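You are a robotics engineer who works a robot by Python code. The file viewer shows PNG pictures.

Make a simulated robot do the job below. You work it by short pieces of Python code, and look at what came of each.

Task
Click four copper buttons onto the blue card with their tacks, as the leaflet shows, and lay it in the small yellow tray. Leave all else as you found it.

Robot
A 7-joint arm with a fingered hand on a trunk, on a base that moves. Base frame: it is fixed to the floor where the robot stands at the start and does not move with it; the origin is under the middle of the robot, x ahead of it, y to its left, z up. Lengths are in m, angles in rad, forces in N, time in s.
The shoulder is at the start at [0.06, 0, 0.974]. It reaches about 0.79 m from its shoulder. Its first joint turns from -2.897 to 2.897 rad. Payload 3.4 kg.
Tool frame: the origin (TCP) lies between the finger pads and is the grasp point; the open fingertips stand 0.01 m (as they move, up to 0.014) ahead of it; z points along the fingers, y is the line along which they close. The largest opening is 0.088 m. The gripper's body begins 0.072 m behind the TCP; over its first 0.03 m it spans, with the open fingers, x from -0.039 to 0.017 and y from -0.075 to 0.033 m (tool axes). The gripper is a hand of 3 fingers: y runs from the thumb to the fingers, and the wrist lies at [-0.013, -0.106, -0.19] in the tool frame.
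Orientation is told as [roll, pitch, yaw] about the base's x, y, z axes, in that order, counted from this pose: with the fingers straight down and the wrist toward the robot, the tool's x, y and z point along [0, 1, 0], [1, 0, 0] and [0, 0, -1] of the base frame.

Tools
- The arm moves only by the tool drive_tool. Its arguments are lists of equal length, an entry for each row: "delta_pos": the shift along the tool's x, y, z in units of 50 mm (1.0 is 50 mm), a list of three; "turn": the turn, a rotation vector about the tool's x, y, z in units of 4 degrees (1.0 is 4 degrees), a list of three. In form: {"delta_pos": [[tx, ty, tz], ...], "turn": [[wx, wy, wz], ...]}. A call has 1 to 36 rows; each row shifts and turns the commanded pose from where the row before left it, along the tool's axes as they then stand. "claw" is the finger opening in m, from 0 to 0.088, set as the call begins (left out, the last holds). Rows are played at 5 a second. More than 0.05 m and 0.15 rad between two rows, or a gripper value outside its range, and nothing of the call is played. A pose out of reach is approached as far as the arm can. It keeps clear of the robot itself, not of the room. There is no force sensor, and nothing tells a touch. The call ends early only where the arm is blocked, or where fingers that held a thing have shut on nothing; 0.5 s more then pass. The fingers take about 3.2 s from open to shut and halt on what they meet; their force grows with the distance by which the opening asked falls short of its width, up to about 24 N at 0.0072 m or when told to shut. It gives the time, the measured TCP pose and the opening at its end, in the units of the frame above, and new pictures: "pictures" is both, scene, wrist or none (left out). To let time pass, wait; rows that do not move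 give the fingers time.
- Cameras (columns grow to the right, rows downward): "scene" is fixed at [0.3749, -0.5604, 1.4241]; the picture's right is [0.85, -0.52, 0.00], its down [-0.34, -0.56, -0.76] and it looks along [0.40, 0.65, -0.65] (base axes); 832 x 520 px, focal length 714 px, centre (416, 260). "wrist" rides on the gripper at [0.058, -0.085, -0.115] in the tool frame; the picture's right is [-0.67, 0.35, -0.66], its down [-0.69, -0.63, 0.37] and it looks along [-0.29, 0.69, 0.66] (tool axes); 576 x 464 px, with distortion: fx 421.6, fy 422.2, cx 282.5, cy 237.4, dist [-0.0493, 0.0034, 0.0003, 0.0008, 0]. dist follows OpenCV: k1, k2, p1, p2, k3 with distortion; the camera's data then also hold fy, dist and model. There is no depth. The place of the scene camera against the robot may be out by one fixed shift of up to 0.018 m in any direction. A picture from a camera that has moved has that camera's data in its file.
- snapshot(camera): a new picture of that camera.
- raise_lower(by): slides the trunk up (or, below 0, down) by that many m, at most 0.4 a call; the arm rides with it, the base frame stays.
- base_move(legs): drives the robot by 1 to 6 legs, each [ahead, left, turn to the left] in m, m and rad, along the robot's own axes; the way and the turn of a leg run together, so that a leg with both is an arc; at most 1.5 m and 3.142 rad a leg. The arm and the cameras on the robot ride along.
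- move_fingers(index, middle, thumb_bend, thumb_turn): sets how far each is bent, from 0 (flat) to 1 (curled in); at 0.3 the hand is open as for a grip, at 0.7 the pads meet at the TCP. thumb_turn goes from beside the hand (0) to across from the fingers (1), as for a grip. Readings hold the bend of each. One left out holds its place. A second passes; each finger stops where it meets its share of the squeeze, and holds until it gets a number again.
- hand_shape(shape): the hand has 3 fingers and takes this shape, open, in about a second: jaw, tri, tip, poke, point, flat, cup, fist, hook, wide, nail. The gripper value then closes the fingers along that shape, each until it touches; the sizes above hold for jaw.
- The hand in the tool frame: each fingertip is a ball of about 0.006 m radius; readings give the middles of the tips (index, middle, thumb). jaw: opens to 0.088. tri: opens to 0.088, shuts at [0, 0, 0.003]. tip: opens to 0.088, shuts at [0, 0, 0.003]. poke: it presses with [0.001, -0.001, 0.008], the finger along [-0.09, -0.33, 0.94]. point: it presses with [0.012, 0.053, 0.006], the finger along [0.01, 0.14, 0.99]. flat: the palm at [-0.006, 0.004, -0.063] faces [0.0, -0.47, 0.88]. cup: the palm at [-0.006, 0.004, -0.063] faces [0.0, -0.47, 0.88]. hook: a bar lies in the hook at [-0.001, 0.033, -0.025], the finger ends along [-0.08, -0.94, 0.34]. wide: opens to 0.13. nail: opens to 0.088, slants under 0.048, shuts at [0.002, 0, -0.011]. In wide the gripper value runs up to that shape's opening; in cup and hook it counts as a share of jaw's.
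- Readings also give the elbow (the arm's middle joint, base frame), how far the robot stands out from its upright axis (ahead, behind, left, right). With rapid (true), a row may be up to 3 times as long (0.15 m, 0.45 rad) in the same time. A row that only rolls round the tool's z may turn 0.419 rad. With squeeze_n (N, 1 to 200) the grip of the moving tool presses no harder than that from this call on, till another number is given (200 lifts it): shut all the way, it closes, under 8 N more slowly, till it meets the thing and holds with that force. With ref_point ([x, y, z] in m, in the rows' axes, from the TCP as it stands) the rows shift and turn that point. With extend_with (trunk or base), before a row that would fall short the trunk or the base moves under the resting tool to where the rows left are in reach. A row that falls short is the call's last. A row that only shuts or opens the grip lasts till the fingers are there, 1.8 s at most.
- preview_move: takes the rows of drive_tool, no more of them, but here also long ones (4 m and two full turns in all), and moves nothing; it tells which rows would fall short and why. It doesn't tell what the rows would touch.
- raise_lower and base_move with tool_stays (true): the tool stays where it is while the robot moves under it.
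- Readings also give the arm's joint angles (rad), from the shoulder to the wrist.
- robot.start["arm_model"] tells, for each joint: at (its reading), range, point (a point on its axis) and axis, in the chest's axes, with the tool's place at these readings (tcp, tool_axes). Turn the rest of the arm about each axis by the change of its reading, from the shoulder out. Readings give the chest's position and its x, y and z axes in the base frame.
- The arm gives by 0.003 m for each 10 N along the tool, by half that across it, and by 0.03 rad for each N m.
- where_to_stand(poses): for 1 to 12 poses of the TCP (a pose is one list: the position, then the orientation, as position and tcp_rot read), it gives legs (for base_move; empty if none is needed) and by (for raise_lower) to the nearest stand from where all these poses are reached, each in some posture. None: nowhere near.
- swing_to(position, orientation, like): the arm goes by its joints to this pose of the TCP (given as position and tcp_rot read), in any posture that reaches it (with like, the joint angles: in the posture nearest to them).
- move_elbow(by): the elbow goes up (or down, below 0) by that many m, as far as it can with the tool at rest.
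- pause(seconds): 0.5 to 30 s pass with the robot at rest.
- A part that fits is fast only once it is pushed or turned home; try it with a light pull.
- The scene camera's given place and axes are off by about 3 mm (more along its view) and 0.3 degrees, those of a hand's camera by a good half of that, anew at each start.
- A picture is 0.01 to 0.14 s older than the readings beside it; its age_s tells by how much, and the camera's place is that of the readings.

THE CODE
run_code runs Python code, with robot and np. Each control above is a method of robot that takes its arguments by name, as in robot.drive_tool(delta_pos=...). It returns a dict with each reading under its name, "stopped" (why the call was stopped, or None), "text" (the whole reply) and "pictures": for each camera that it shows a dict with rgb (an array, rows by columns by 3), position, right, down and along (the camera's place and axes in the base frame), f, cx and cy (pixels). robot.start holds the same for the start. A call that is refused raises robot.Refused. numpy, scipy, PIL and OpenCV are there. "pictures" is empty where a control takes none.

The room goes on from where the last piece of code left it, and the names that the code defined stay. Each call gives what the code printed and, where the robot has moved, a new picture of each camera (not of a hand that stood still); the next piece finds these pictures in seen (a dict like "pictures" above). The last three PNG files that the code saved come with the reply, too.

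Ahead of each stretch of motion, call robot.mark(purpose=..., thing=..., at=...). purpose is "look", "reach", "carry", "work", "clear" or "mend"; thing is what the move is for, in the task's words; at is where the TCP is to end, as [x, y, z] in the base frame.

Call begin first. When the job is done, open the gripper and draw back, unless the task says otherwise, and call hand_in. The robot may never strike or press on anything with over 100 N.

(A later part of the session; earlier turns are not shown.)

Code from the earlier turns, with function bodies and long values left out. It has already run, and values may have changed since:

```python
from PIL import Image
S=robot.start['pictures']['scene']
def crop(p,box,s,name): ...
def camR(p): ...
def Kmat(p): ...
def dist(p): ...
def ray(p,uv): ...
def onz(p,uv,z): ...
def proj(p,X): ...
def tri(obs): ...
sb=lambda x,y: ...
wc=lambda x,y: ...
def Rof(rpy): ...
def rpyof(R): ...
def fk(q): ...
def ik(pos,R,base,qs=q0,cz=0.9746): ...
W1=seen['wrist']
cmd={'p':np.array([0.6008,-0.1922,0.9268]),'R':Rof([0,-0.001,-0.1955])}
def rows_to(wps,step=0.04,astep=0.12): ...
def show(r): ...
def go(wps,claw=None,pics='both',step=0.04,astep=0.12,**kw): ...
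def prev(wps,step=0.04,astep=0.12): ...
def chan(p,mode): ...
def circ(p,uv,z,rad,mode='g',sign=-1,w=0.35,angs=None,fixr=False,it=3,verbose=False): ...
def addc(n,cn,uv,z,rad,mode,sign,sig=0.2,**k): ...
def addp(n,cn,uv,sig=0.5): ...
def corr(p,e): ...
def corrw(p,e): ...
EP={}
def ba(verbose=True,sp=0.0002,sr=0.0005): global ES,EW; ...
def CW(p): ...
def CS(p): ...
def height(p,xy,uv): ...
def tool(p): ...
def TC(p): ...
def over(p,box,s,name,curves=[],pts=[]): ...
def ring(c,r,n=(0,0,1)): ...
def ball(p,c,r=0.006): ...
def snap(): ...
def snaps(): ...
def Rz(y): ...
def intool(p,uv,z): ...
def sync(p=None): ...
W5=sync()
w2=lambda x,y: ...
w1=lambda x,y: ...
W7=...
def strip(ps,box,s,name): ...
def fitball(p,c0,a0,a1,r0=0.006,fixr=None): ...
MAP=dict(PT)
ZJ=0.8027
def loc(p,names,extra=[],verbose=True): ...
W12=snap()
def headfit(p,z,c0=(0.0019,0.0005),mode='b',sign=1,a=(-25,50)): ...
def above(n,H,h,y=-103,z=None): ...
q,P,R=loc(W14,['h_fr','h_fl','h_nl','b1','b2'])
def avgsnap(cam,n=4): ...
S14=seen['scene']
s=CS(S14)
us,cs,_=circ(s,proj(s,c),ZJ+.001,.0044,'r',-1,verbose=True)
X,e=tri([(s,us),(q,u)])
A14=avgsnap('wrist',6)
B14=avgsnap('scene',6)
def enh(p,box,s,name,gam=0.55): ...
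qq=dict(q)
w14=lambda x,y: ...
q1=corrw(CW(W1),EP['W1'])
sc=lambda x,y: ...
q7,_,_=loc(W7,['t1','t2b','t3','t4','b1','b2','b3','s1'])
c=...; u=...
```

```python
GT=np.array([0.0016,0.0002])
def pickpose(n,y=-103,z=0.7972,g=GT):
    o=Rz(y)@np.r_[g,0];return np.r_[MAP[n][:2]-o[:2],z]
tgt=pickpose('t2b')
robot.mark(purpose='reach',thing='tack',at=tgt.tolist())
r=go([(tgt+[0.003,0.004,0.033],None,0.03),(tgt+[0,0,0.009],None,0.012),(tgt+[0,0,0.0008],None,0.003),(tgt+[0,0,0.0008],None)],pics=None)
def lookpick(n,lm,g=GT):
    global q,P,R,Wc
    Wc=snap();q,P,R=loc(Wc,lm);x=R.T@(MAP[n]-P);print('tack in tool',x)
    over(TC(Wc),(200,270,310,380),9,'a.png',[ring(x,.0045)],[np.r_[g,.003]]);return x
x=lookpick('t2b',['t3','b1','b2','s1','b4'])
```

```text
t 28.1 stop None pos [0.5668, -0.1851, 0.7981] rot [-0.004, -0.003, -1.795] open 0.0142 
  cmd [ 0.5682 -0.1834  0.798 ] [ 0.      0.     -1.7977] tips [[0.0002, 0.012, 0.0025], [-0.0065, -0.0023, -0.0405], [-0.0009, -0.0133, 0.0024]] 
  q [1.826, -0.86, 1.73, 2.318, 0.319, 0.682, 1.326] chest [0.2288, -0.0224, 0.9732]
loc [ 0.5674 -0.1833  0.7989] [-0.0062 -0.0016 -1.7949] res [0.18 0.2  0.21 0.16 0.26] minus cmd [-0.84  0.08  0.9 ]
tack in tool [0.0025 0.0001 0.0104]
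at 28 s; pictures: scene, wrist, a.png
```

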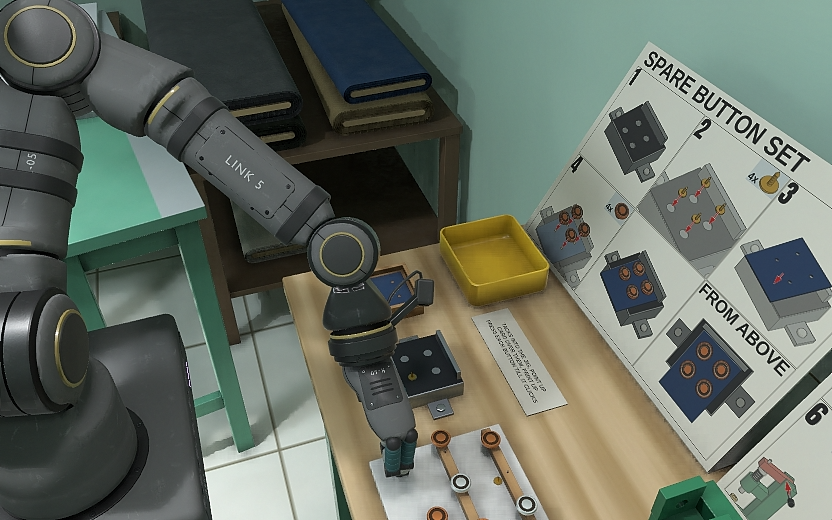

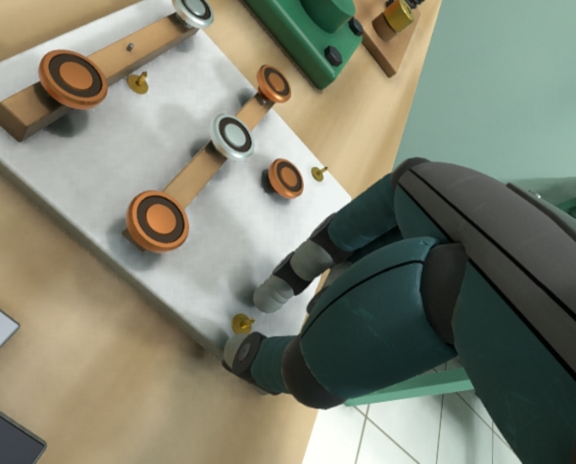

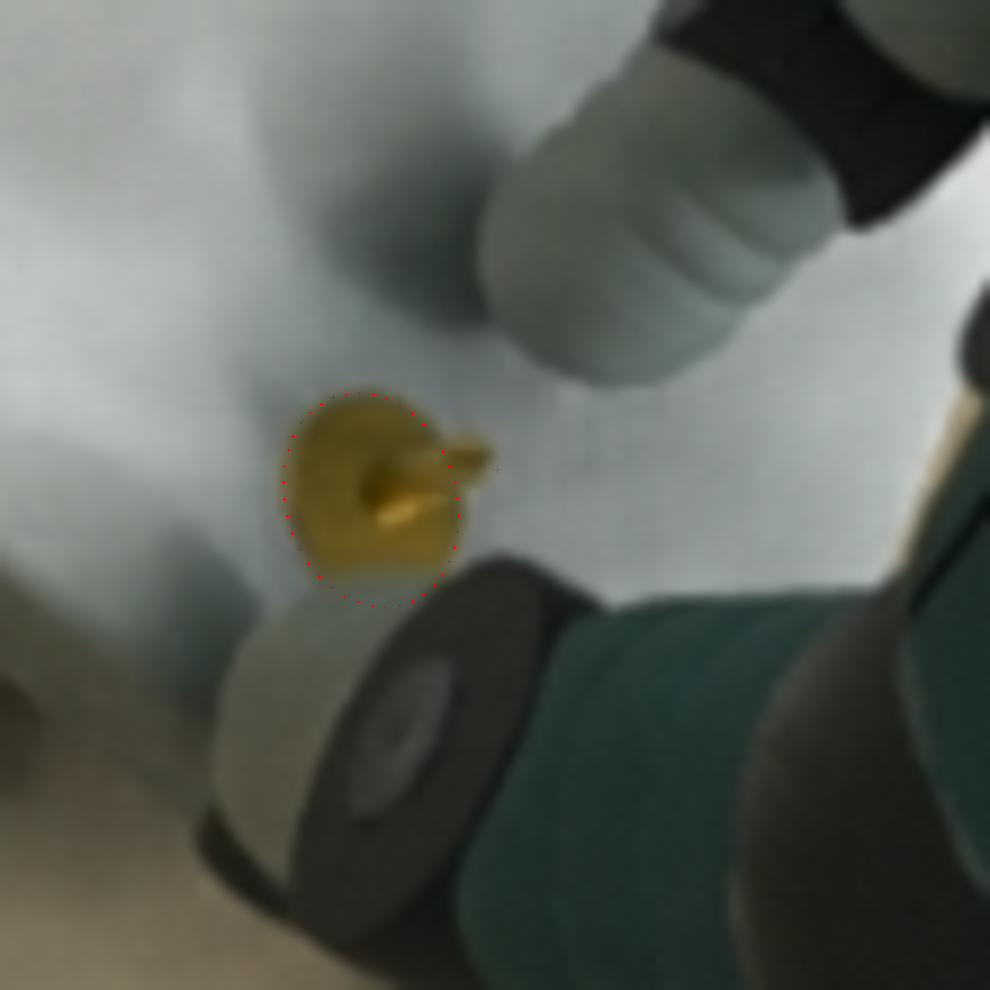

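```python
def nudge(dt,claw=None,n=1,**k):
    tg=cmd['p']+cmd['R']@np.array(dt);return go([(tg,None)]*n,claw=claw,pics=None,**k)
r=nudge([x[0]-GT[0],x[1]-GT[1],0.0016])
x=lookpick('t2b',['t3','b1','b2','s1','b4'])
if abs(x[0]-GT[0])<.0005 and x[2]<.0091:
    r=nudge([0,0,0],claw=0.0065);print(r['bend'])
    x=lookpick('t2b',['t3','b1','b2','s1','b4'])
```

```text
t 28.8 stop None pos [0.5684, -0.1844, 0.7978] rot [-0.004, -0.003, -1.795] open 0.0139 
  cmd [ 0.5691 -0.1835  0.7964] [ 0.      0.     -1.7977] tips [[0.0002, 0.012, 0.0025], [-0.0065, -0.0023, -0.0405], [-0.0009, -0.0133, 0.0024]] 
  q [1.833, -0.864, 1.737, 2.311, 0.321, 0.681, 1.326] chest [0.2286, -0.0223, 0.9732]
skip s1 0.003945368164672718
loc [ 0.5686 -0.1834  0.7978] [-0.0052 -0.0027 -1.7938] res [0.18 0.14 0.18 0.17] minus cmd [-0.46  0.01  1.38]
tack in tool [0.0012 0.0002 0.0093]
at 29 s; pictures: scene, wrist, a.png
```

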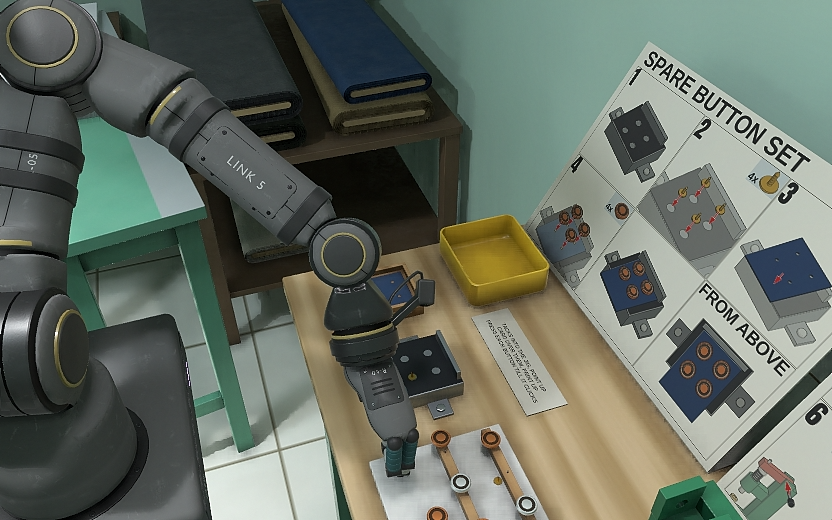

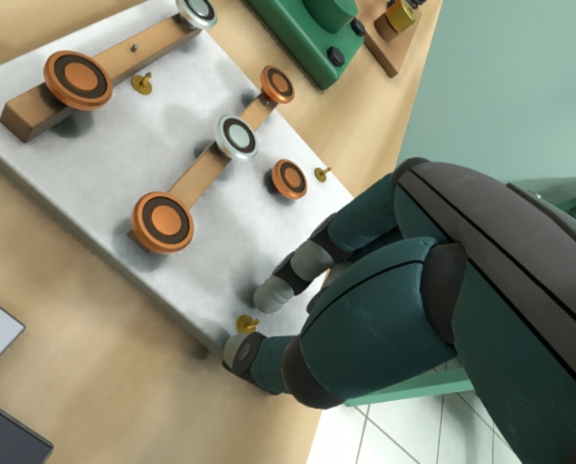

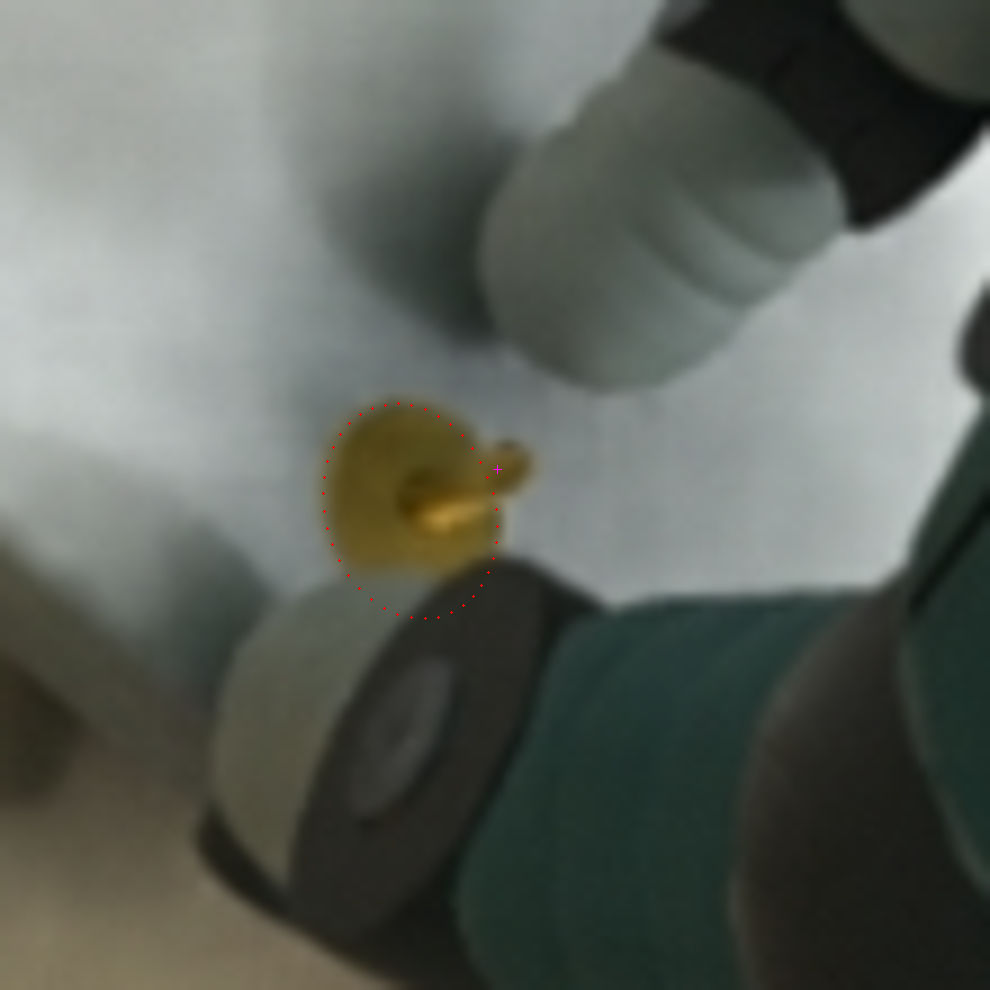

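```python
r=nudge([0,0,0.0003],claw=0.0065);print(r['bend'])
x=lookpick('t2b',['t3','b1','b2','b3','b4'])
```

```text
t 30.1 stop None pos [0.5692, -0.1833, 0.7975] rot [-0.005, -0.002, -1.794] open 0.0076 
  cmd [ 0.5691 -0.1835  0.7961] [ 0.      0.     -1.7977] tips [[0.0004, 0.0051, 0.0018], [-0.0067, -0.0026, -0.041], [0.0003, -0.0059, 0.0009]] 
  q [1.834, -0.864, 1.738, 2.311, 0.323, 0.679, 1.326] chest [0.2287, -0.0223, 0.9732]
[0.71, 0.94, 0.67, 1.0]
loc [ 0.5685 -0.1836  0.7974] [-0.0046 -0.0013 -1.7935] res [0.12 0.07 0.2  0.03 0.22] minus cmd [-0.64 -0.12  1.29]
tack in tool [0.0013 0.0001 0.0089]
at 30 s; pictures: scene, wrist, a.png
```

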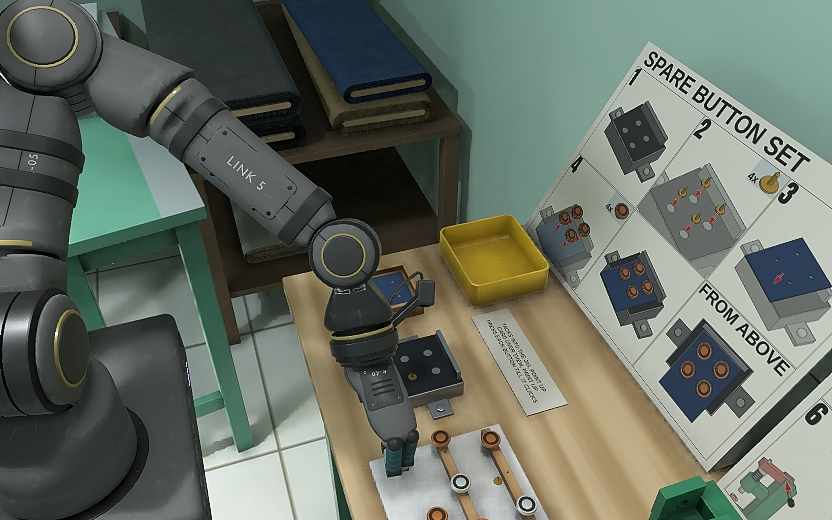

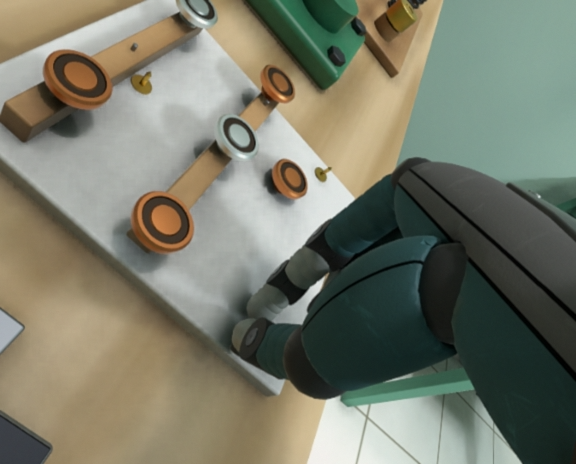

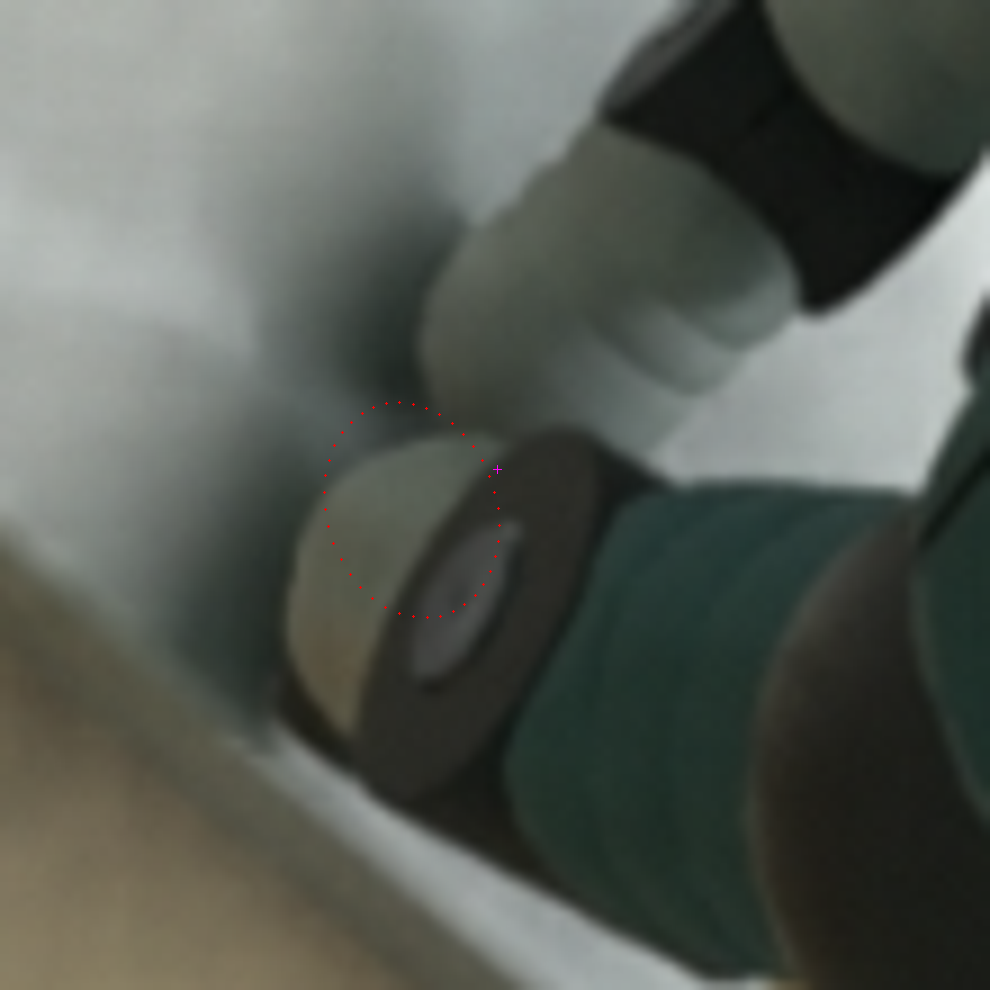

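```python
B=avgsnap('scene',4);enh(B,(360,430,440,500),14,'a.png',.8);Aw=avgsnap('wrist',3);enh(Aw,(200,270,380,420),6,'b.png',.7)
print(proj(CS(B),MAP['t2b']))
rr=robot.snapshot(camera='wrist');print(rr['text'])
```

```text
[395.8274 463.5761]
taken
at 30 s; pictures: a.png, b.png
```

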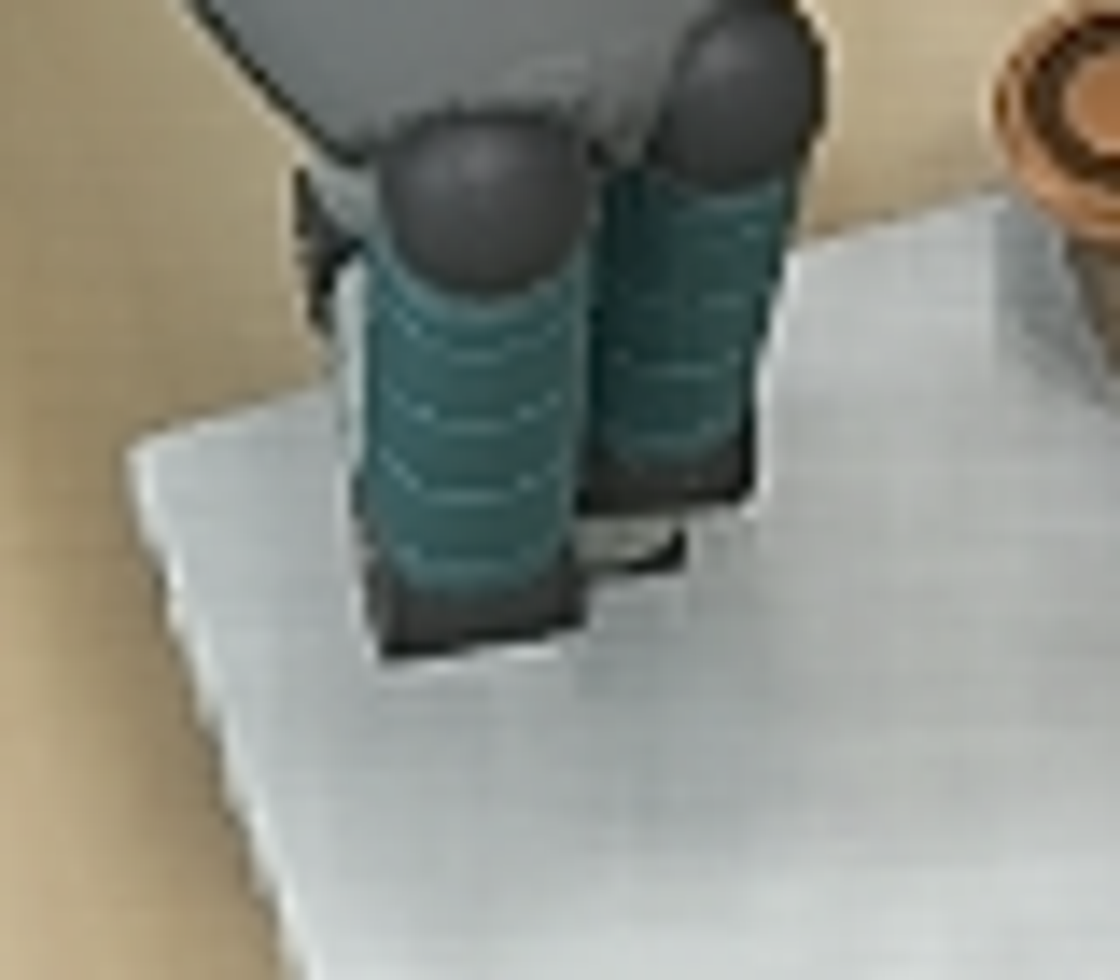

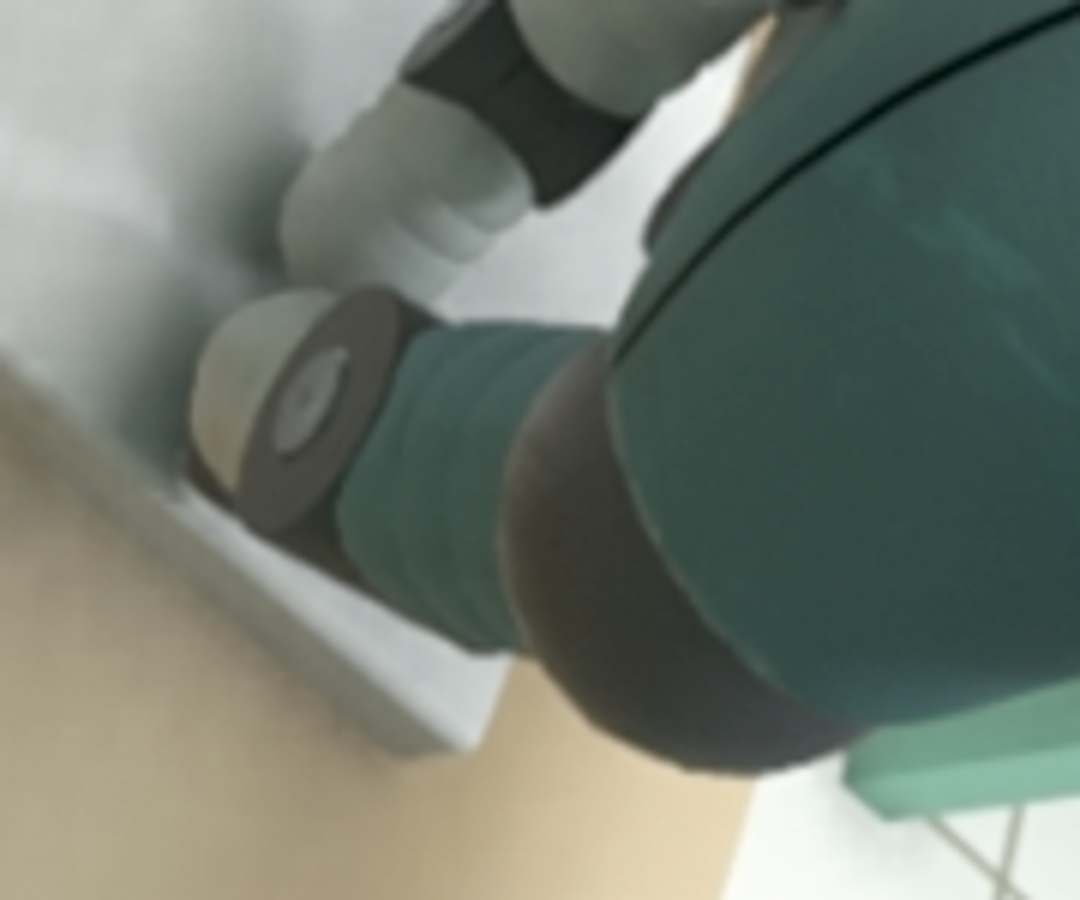

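```python
robot.mark(purpose='mend',thing='tack',at=cmd['p'].tolist())
r=nudge([0,0,0],claw=0.011);print(r['bend'])
x=lookpick('t2b',['t3','b1','b2','b3','b4'])
```

```text
t 30.9 stop None pos [0.5696, -0.186, 0.7982] rot [-0.003, -0.004, -1.794] open 0.0093 
  cmd [ 0.5691 -0.1835  0.7961] [ 0.      0.     -1.7977] tips [[0.0002, 0.0098, 0.0029], [-0.0072, -0.0033, -0.0388], [-0.0002, -0.0136, 0.0024]] 
  q [1.833, -0.864, 1.737, 2.311, 0.321, 0.681, 1.326] chest [0.2286, -0.0222, 0.9732]
[0.66, 0.93, 0.66, 1.0]
skip t3 0.003987298635693732
loc [ 0.569  -0.1833  0.798 ] [-0.0036 -0.0022 -1.794 ] res [0.13 0.12 0.09 0.16] minus cmd [-0.06  0.13  1.93]
tack in tool [0.0008 0.0004 0.0095]
at 31 s; pictures: scene, wrist, a.png
```

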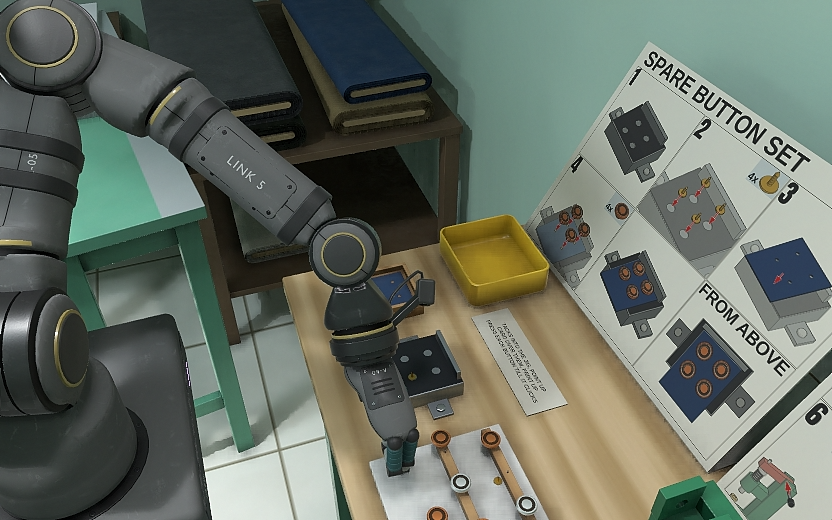

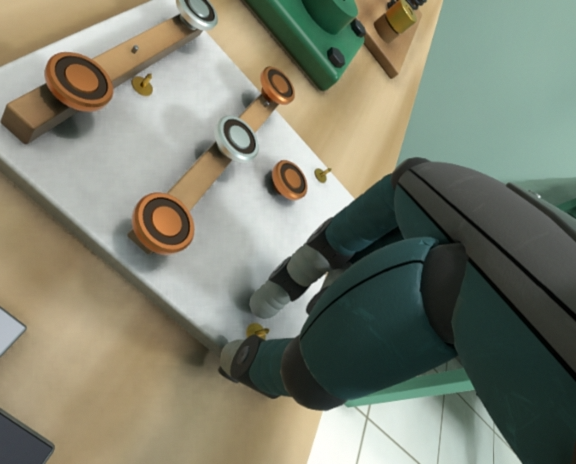

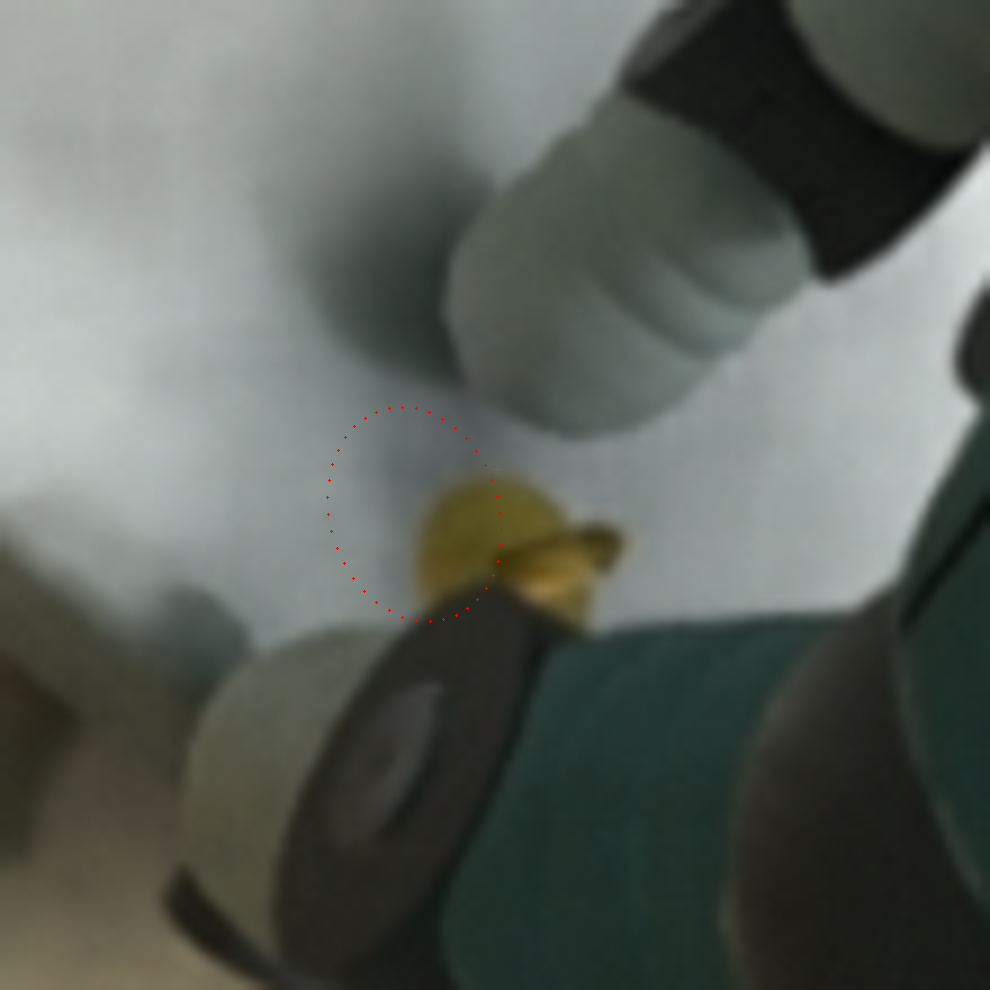

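```python
qq,PP,RR=loc(W5,['t1','t4','b1','b2']);print('first try',RR.T@(MAP['t2']-PP))
u,c,_=circ(q,(256.5,334),MAP['t2b'][2],.0045,'y',-1,angs=np.radians(np.linspace(-170,0,40)),fixr=True,verbose=True)
print(onz(q,(200+622/9-.5,270+541/9-.5),MAP['t2b'][2]+.0082))
MAP['t2b']=c;x=R.T@(c-P);print(x)
t=TC(W12)
print('W12',fitball(W12,[.002,.006,.003],160,225,fixr=5.7),fitball(W12,[.001,-.006,.003],165,200,fixr=6.35))
print('now',fitball(Wc,[.002,.0098,.003],50,130,fixr=5.7))
over(t,(215,285,295,365),12,'a.png',[ball(t,[.0018,.0066,.003],.0057),ball(t,[.0014,-.0055,.003],.00635),ring([.0019,.0001,.0087],.0045)])
over(TC(Wc),(200,270,310,380),9,'b.png',[ring(x,.0045),ball(t,[.0015,.0098,.003],.0057),ball(t,[.0008,-.014,.003],.00635)])
```

```text
loc [ 0.5631 -0.2213  0.7977] [ 0.0057  0.0019 -0.2299] res [0.14 0.15 0.05 0.12] minus cmd [ -6.02 -37.83   1.57]
first try [ 0.0014 -0.0001  0.0092]
   c [ 0.5645 -0.1832  0.7885] r 4.5 n 40 mad 0.058
[ 0.5649 -0.183   0.7967]
[-0.0044  0.0009  0.0096]
W12 (array([261.4288, 307.2808]), np.float64(6.0), array([0.0021, 0.0067, 0.0025]), array([0.0018, 0.007 , 0.003 ])) (array([250.6818, 335.7703]), np.float64(6.0), array([ 0.0007, -0.0057,  0.0026]), array([ 0.0005, -0.0055,  0.003 ]))
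now (array([264.5527, 303.0457]), np.float64(6.0), array([0.0015, 0.0095, 0.003 ]), array([0.0015, 0.0095, 0.003 ]))
at 31 s; pictures: a.png, b.png
```

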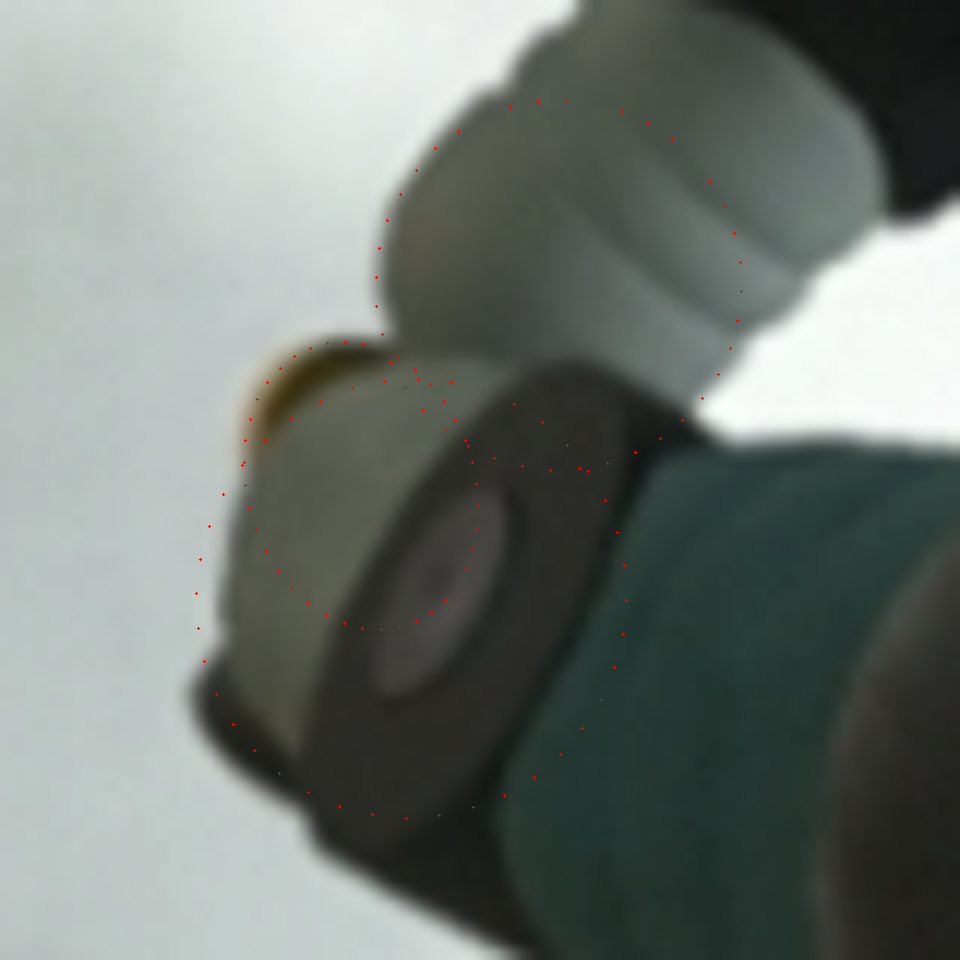

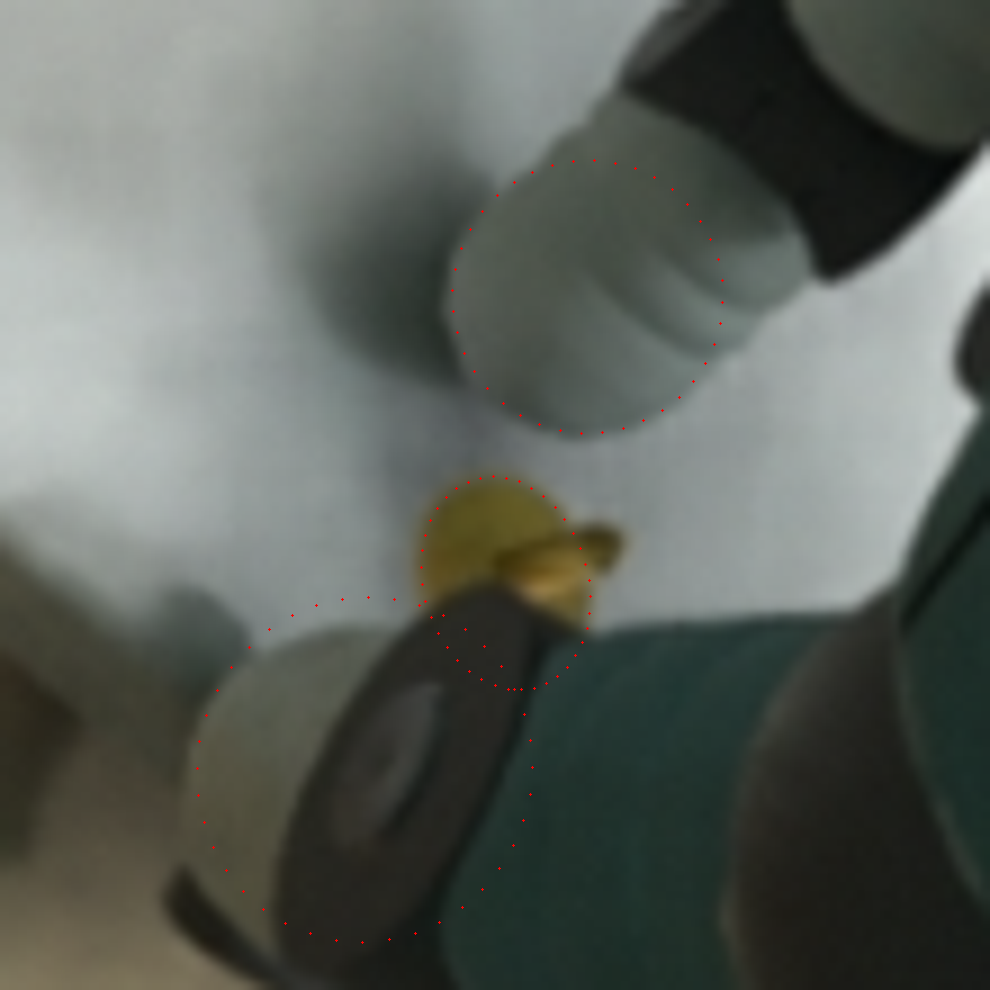

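```python
GT=np.array([0.0015,0.0003])
dv=cmd['R']@np.array([x[0]-GT[0],x[1]-GT[1],0]);p0=cmd['p'].copy()
r=go([(p0+dv*.3+[0,0,.002],None),(p0+dv+[0,0,.002],None),(p0+dv+[0,0,.001],None),(p0+dv-[0,0,.0007],None)],pics=None,squeeze_n=2)
x=lookpick('t2b',['b1','b2','b3','b4','s1'])
```

```text
t 32.2 stop None pos [0.5623, -0.1831, 0.799] rot [-0.004, -0.005, -1.794] open 0.0124 
  cmd [ 0.5632 -0.1827  0.7954] [ 0.      0.     -1.7977] tips [[-0.0008, 0.0129, 0.0036], [-0.0072, -0.0033, -0.0388], [0.0005, -0.0139, 0.0031]] 
  q [1.813, -0.859, 1.723, 2.335, 0.319, 0.672, 1.325] chest [0.2286, -0.0225, 0.9732]
skip s1 0.0040432947046370425
loc [ 0.5631 -0.1832  0.7979] [-0.0031 -0.0042 -1.7939] res [0.08 0.05 0.01 0.13] minus cmd [-0.11 -0.51  2.5 ]
tack in tool [ 0.0014 -0.0003  0.0094]
at 32 s; pictures: scene, wrist, a.png
```

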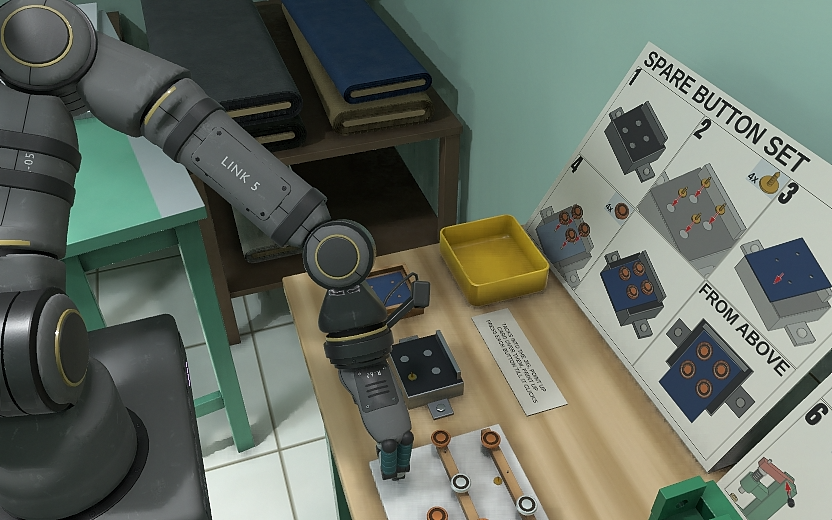

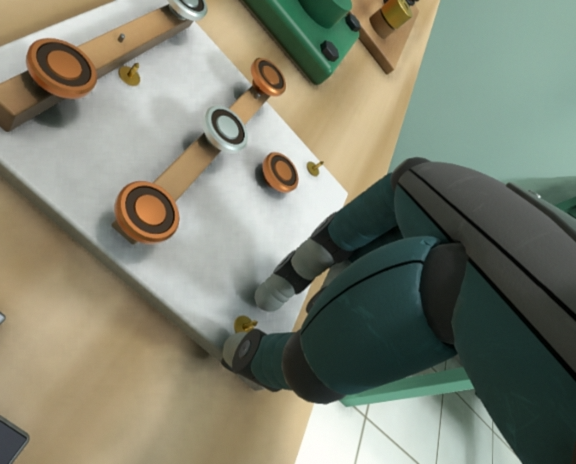

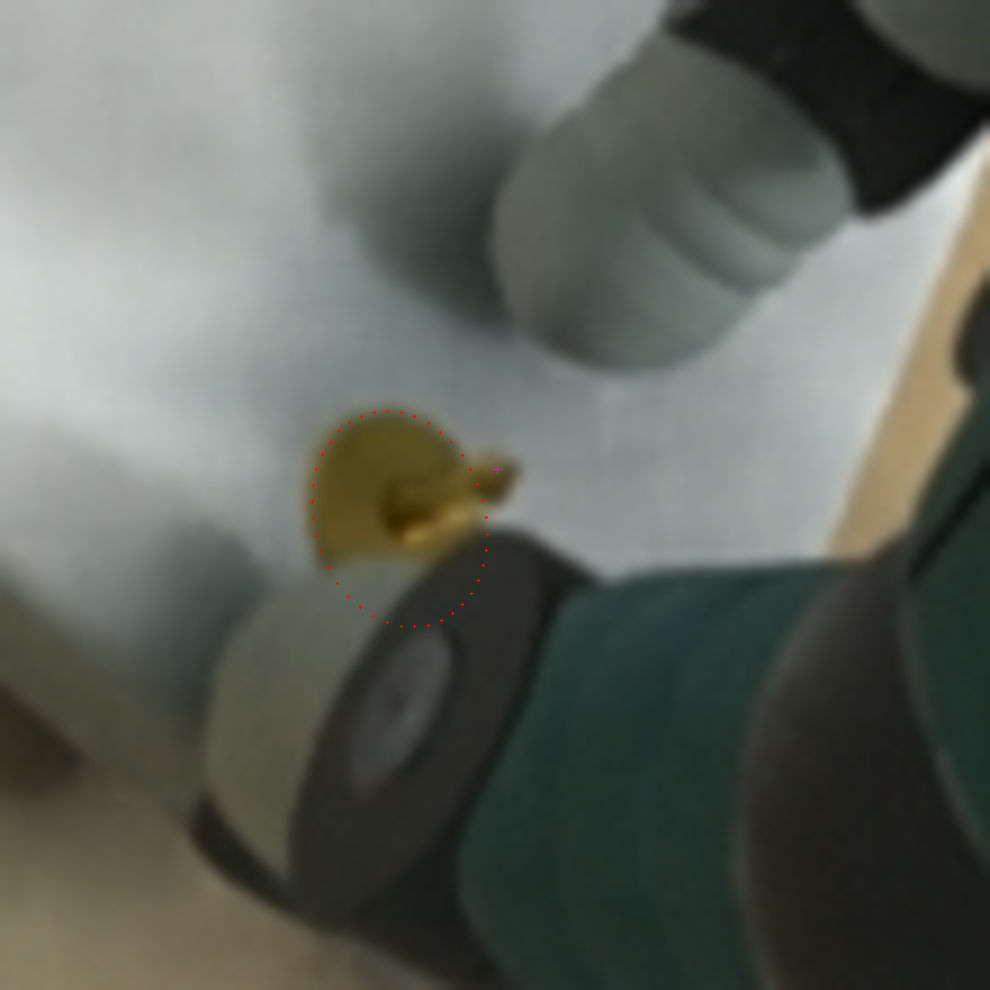

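```python
r=nudge([0,-0.0003,-0.0019])
x=lookpick('t2b',['b1','b2','b3','b4','t4'])
if abs(x[0]-0.0014)<.0005 and x[2]<.0101:
    r=nudge([0,0,0],claw=0.0045,squeeze_n=2);print(r['bend'])
    x=lookpick('t2b',['b1','b2','b3','b4','t4'])
```

```text
t 32.9 stop None pos [0.5633, -0.1842, 0.7983] rot [-0.006, -0.004, -1.794] open 0.0092 
  cmd [ 0.5633 -0.1824  0.7973] [ 0.      0.     -1.7977] tips [[-0.0002, 0.0106, 0.0027], [-0.0072, -0.0033, -0.0388], [0.0005, -0.0139, 0.0031]] 
  q [1.81, -0.859, 1.719, 2.335, 0.319, 0.675, 1.325] chest [0.2287, -0.0224, 0.9731]
loc [ 0.5628 -0.1827  0.7985] [-0.0048 -0.0033 -1.7945] res [0.22 0.03 0.08 0.29 0.35] minus cmd [-0.44 -0.3   1.16]
tack in tool [0.0018 0.0001 0.01  ]
t 34.3 stop None pos [0.5634, -0.1842, 0.7981] rot [-0.006, -0.002, -1.794] open 0.006 
  cmd [ 0.5633 -0.1824  0.7973] [ 0.      0.     -1.7977] tips [[0.0011, 0.0078, 0.0037], [-0.0067, -0.0022, -0.0403], [0.0002, -0.0085, 0.0019]] 
  q [1.81, -0.857, 1.721, 2.335, 0.319, 0.674, 1.325] chest [0.2288, -0.0224, 0.9732]
[0.68, 0.93, 0.67, 1.0]
loc [ 0.5629 -0.1826  0.7982] [-0.0053 -0.0018 -1.7945] res [0.21 0.04 0.03 0.35 0.14] minus cmd [-0.38 -0.2   0.88]
tack in tool [0.0018 0.0002 0.0097]
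at 34 s; pictures: scene, wrist, a.png
```

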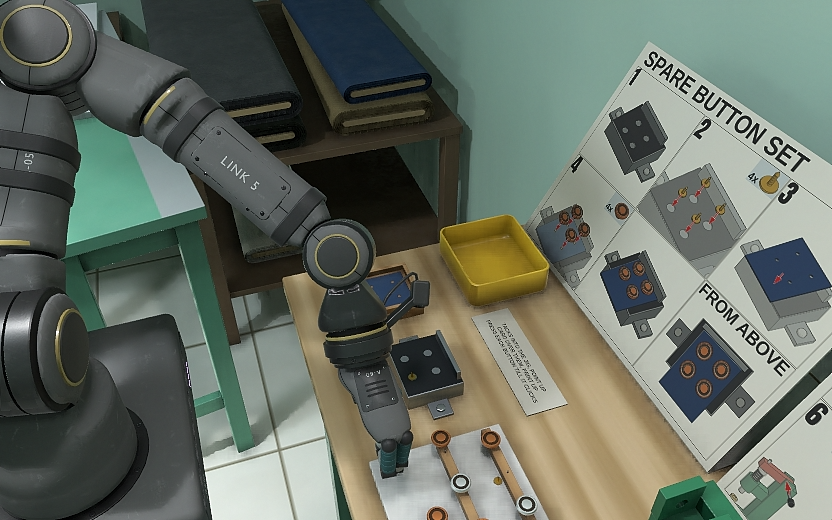

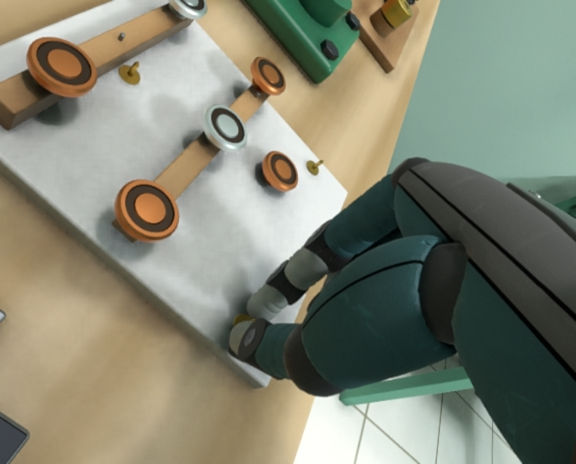

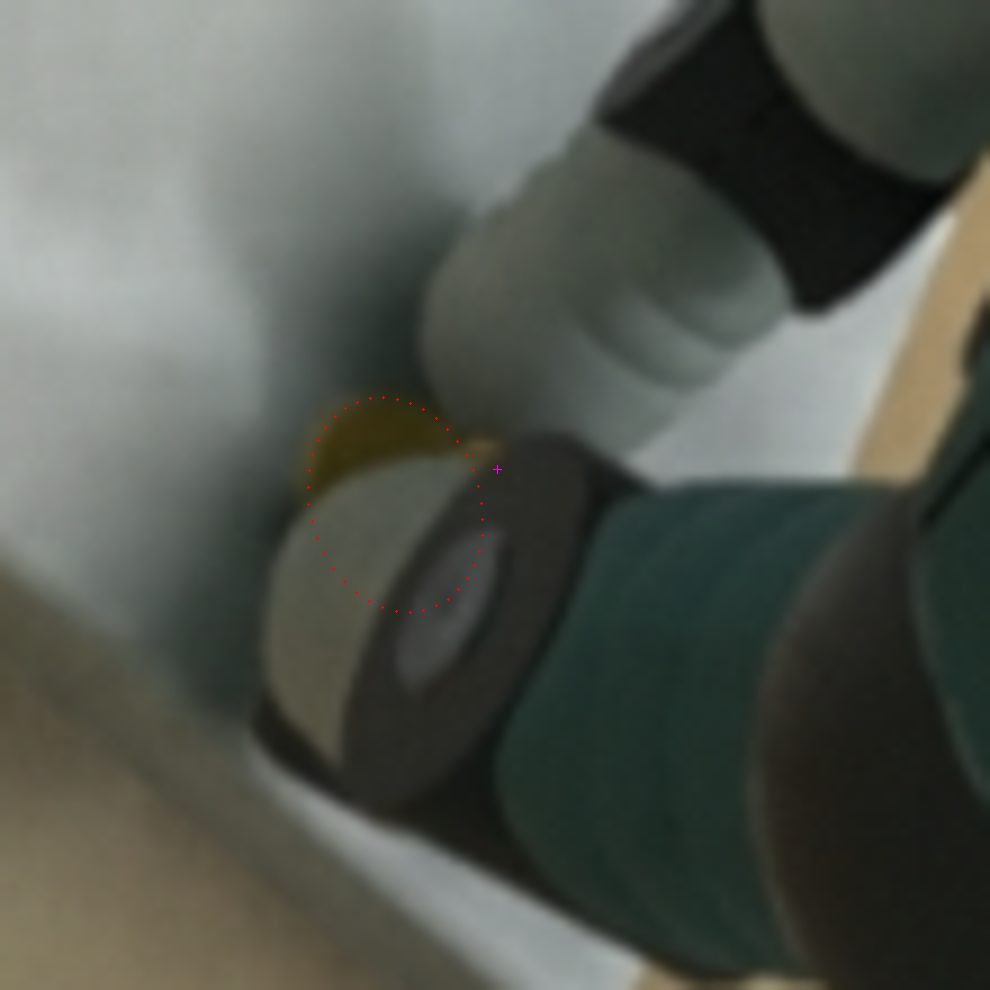

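```python
Wa=Wc
r=robot.move_fingers(thumb_bend=0.712);show(r);print(r['bend'])
x=lookpick('t2b',['b1','b2','b3','b4','t4'])
strip([Wa,Wc],(215,285,285,365),10,'a.png')
```

```text
t 35.5 stop None pos [0.5634, -0.1842, 0.7981] rot [-0.006, -0.002, -1.794] open 0.0 
  cmd [ 0.5633 -0.1824  0.7973] [ 0.      0.     -1.7977] tips [[0.0011, 0.0078, 0.0037], [-0.0067, -0.0022, -0.0403], [0.0005, -0.0054, 0.0026]] 
  q [1.812, -0.857, 1.721, 2.335, 0.319, 0.674, 1.325] chest [0.2288, -0.0224, 0.9732]
[0.68, 0.93, 0.69, 1.0]
loc [ 0.5629 -0.1826  0.7981] [-0.0052 -0.0018 -1.7946] res [0.23 0.04 0.06 0.31 0.18] minus cmd [-0.37 -0.21  0.82]
tack in tool [0.0017 0.0002 0.0096]
at 36 s; pictures: scene, wrist, a.png
```

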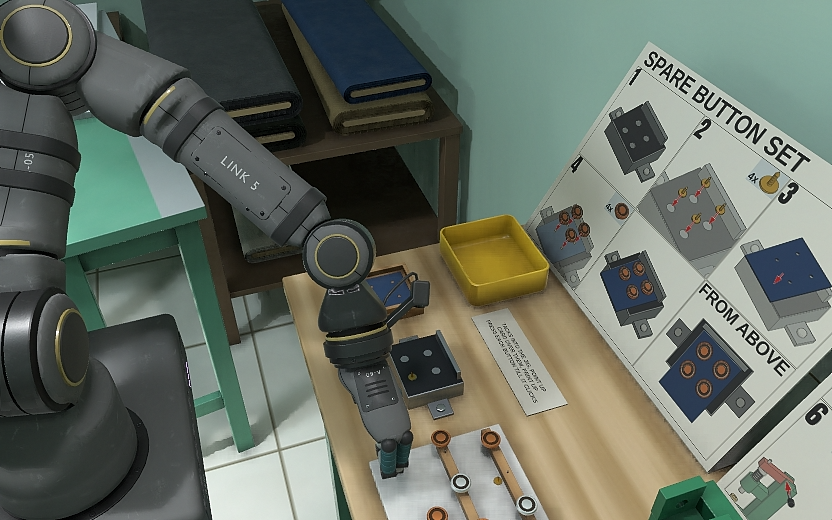

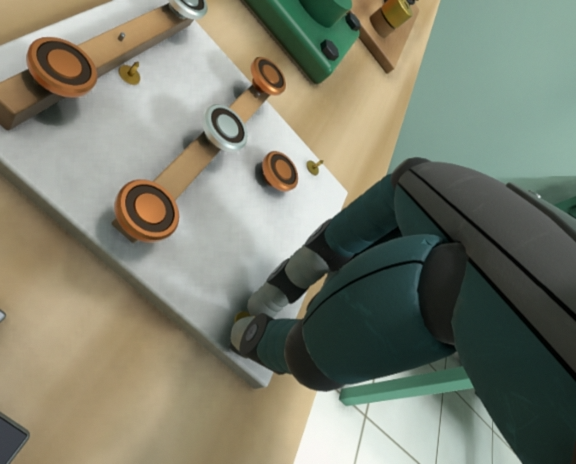

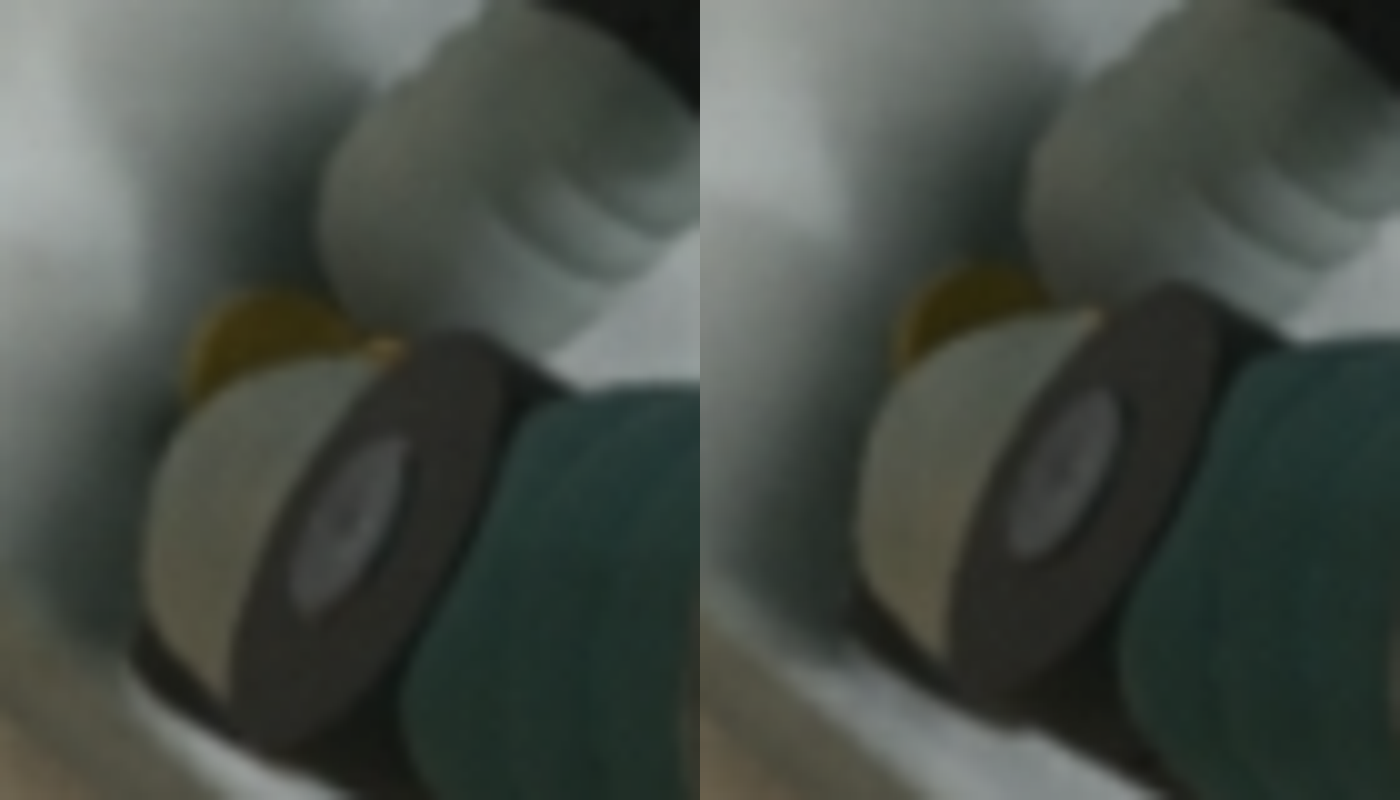

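```python
Wa=Wc;H0=headfit(Wa,0.0096,c0=(.0021,.001),mode='y',sign=-1)
robot.mark(purpose='carry',thing='tack',at=above('h_fr',H0,0).tolist())
p0=cmd['p'].copy()
r=go([(p0+[0,0,0.003],None,0.003),(p0+[0,0,0.012],None,0.005)],pics=None);print(r['shape'],r['bend'])
Wc=snap();strip([Wa,Wc],(205,285,285,365),9,'a.png');H=headfit(Wc,0.0096,c0=H0[:2])
```

```text
c [0.0023 0.0009 0.0096] r 4.5 n 24 mad 0.002
t 36.5 stop None pos [0.5639, -0.184, 0.8107] rot [-0.006, -0.002, -1.794] open 0.0 
  cmd [ 0.5633 -0.1824  0.8093] [ 0.      0.     -1.7977] tips [[0.0011, 0.0078, 0.0037], [-0.0067, -0.0022, -0.0403], [0.0007, -0.0046, 0.0029]] 
  q [1.782, -0.845, 1.672, 2.332, 0.3, 0.705, 1.314] chest [0.2287, -0.0224, 0.9732]
fingers [0.67, 0.93, 0.71, 1.0]
   c [0.0021 0.0019 0.0096] r 4.5 n 24 mad 0.038
at 37 s; pictures: scene, wrist, a.png
```

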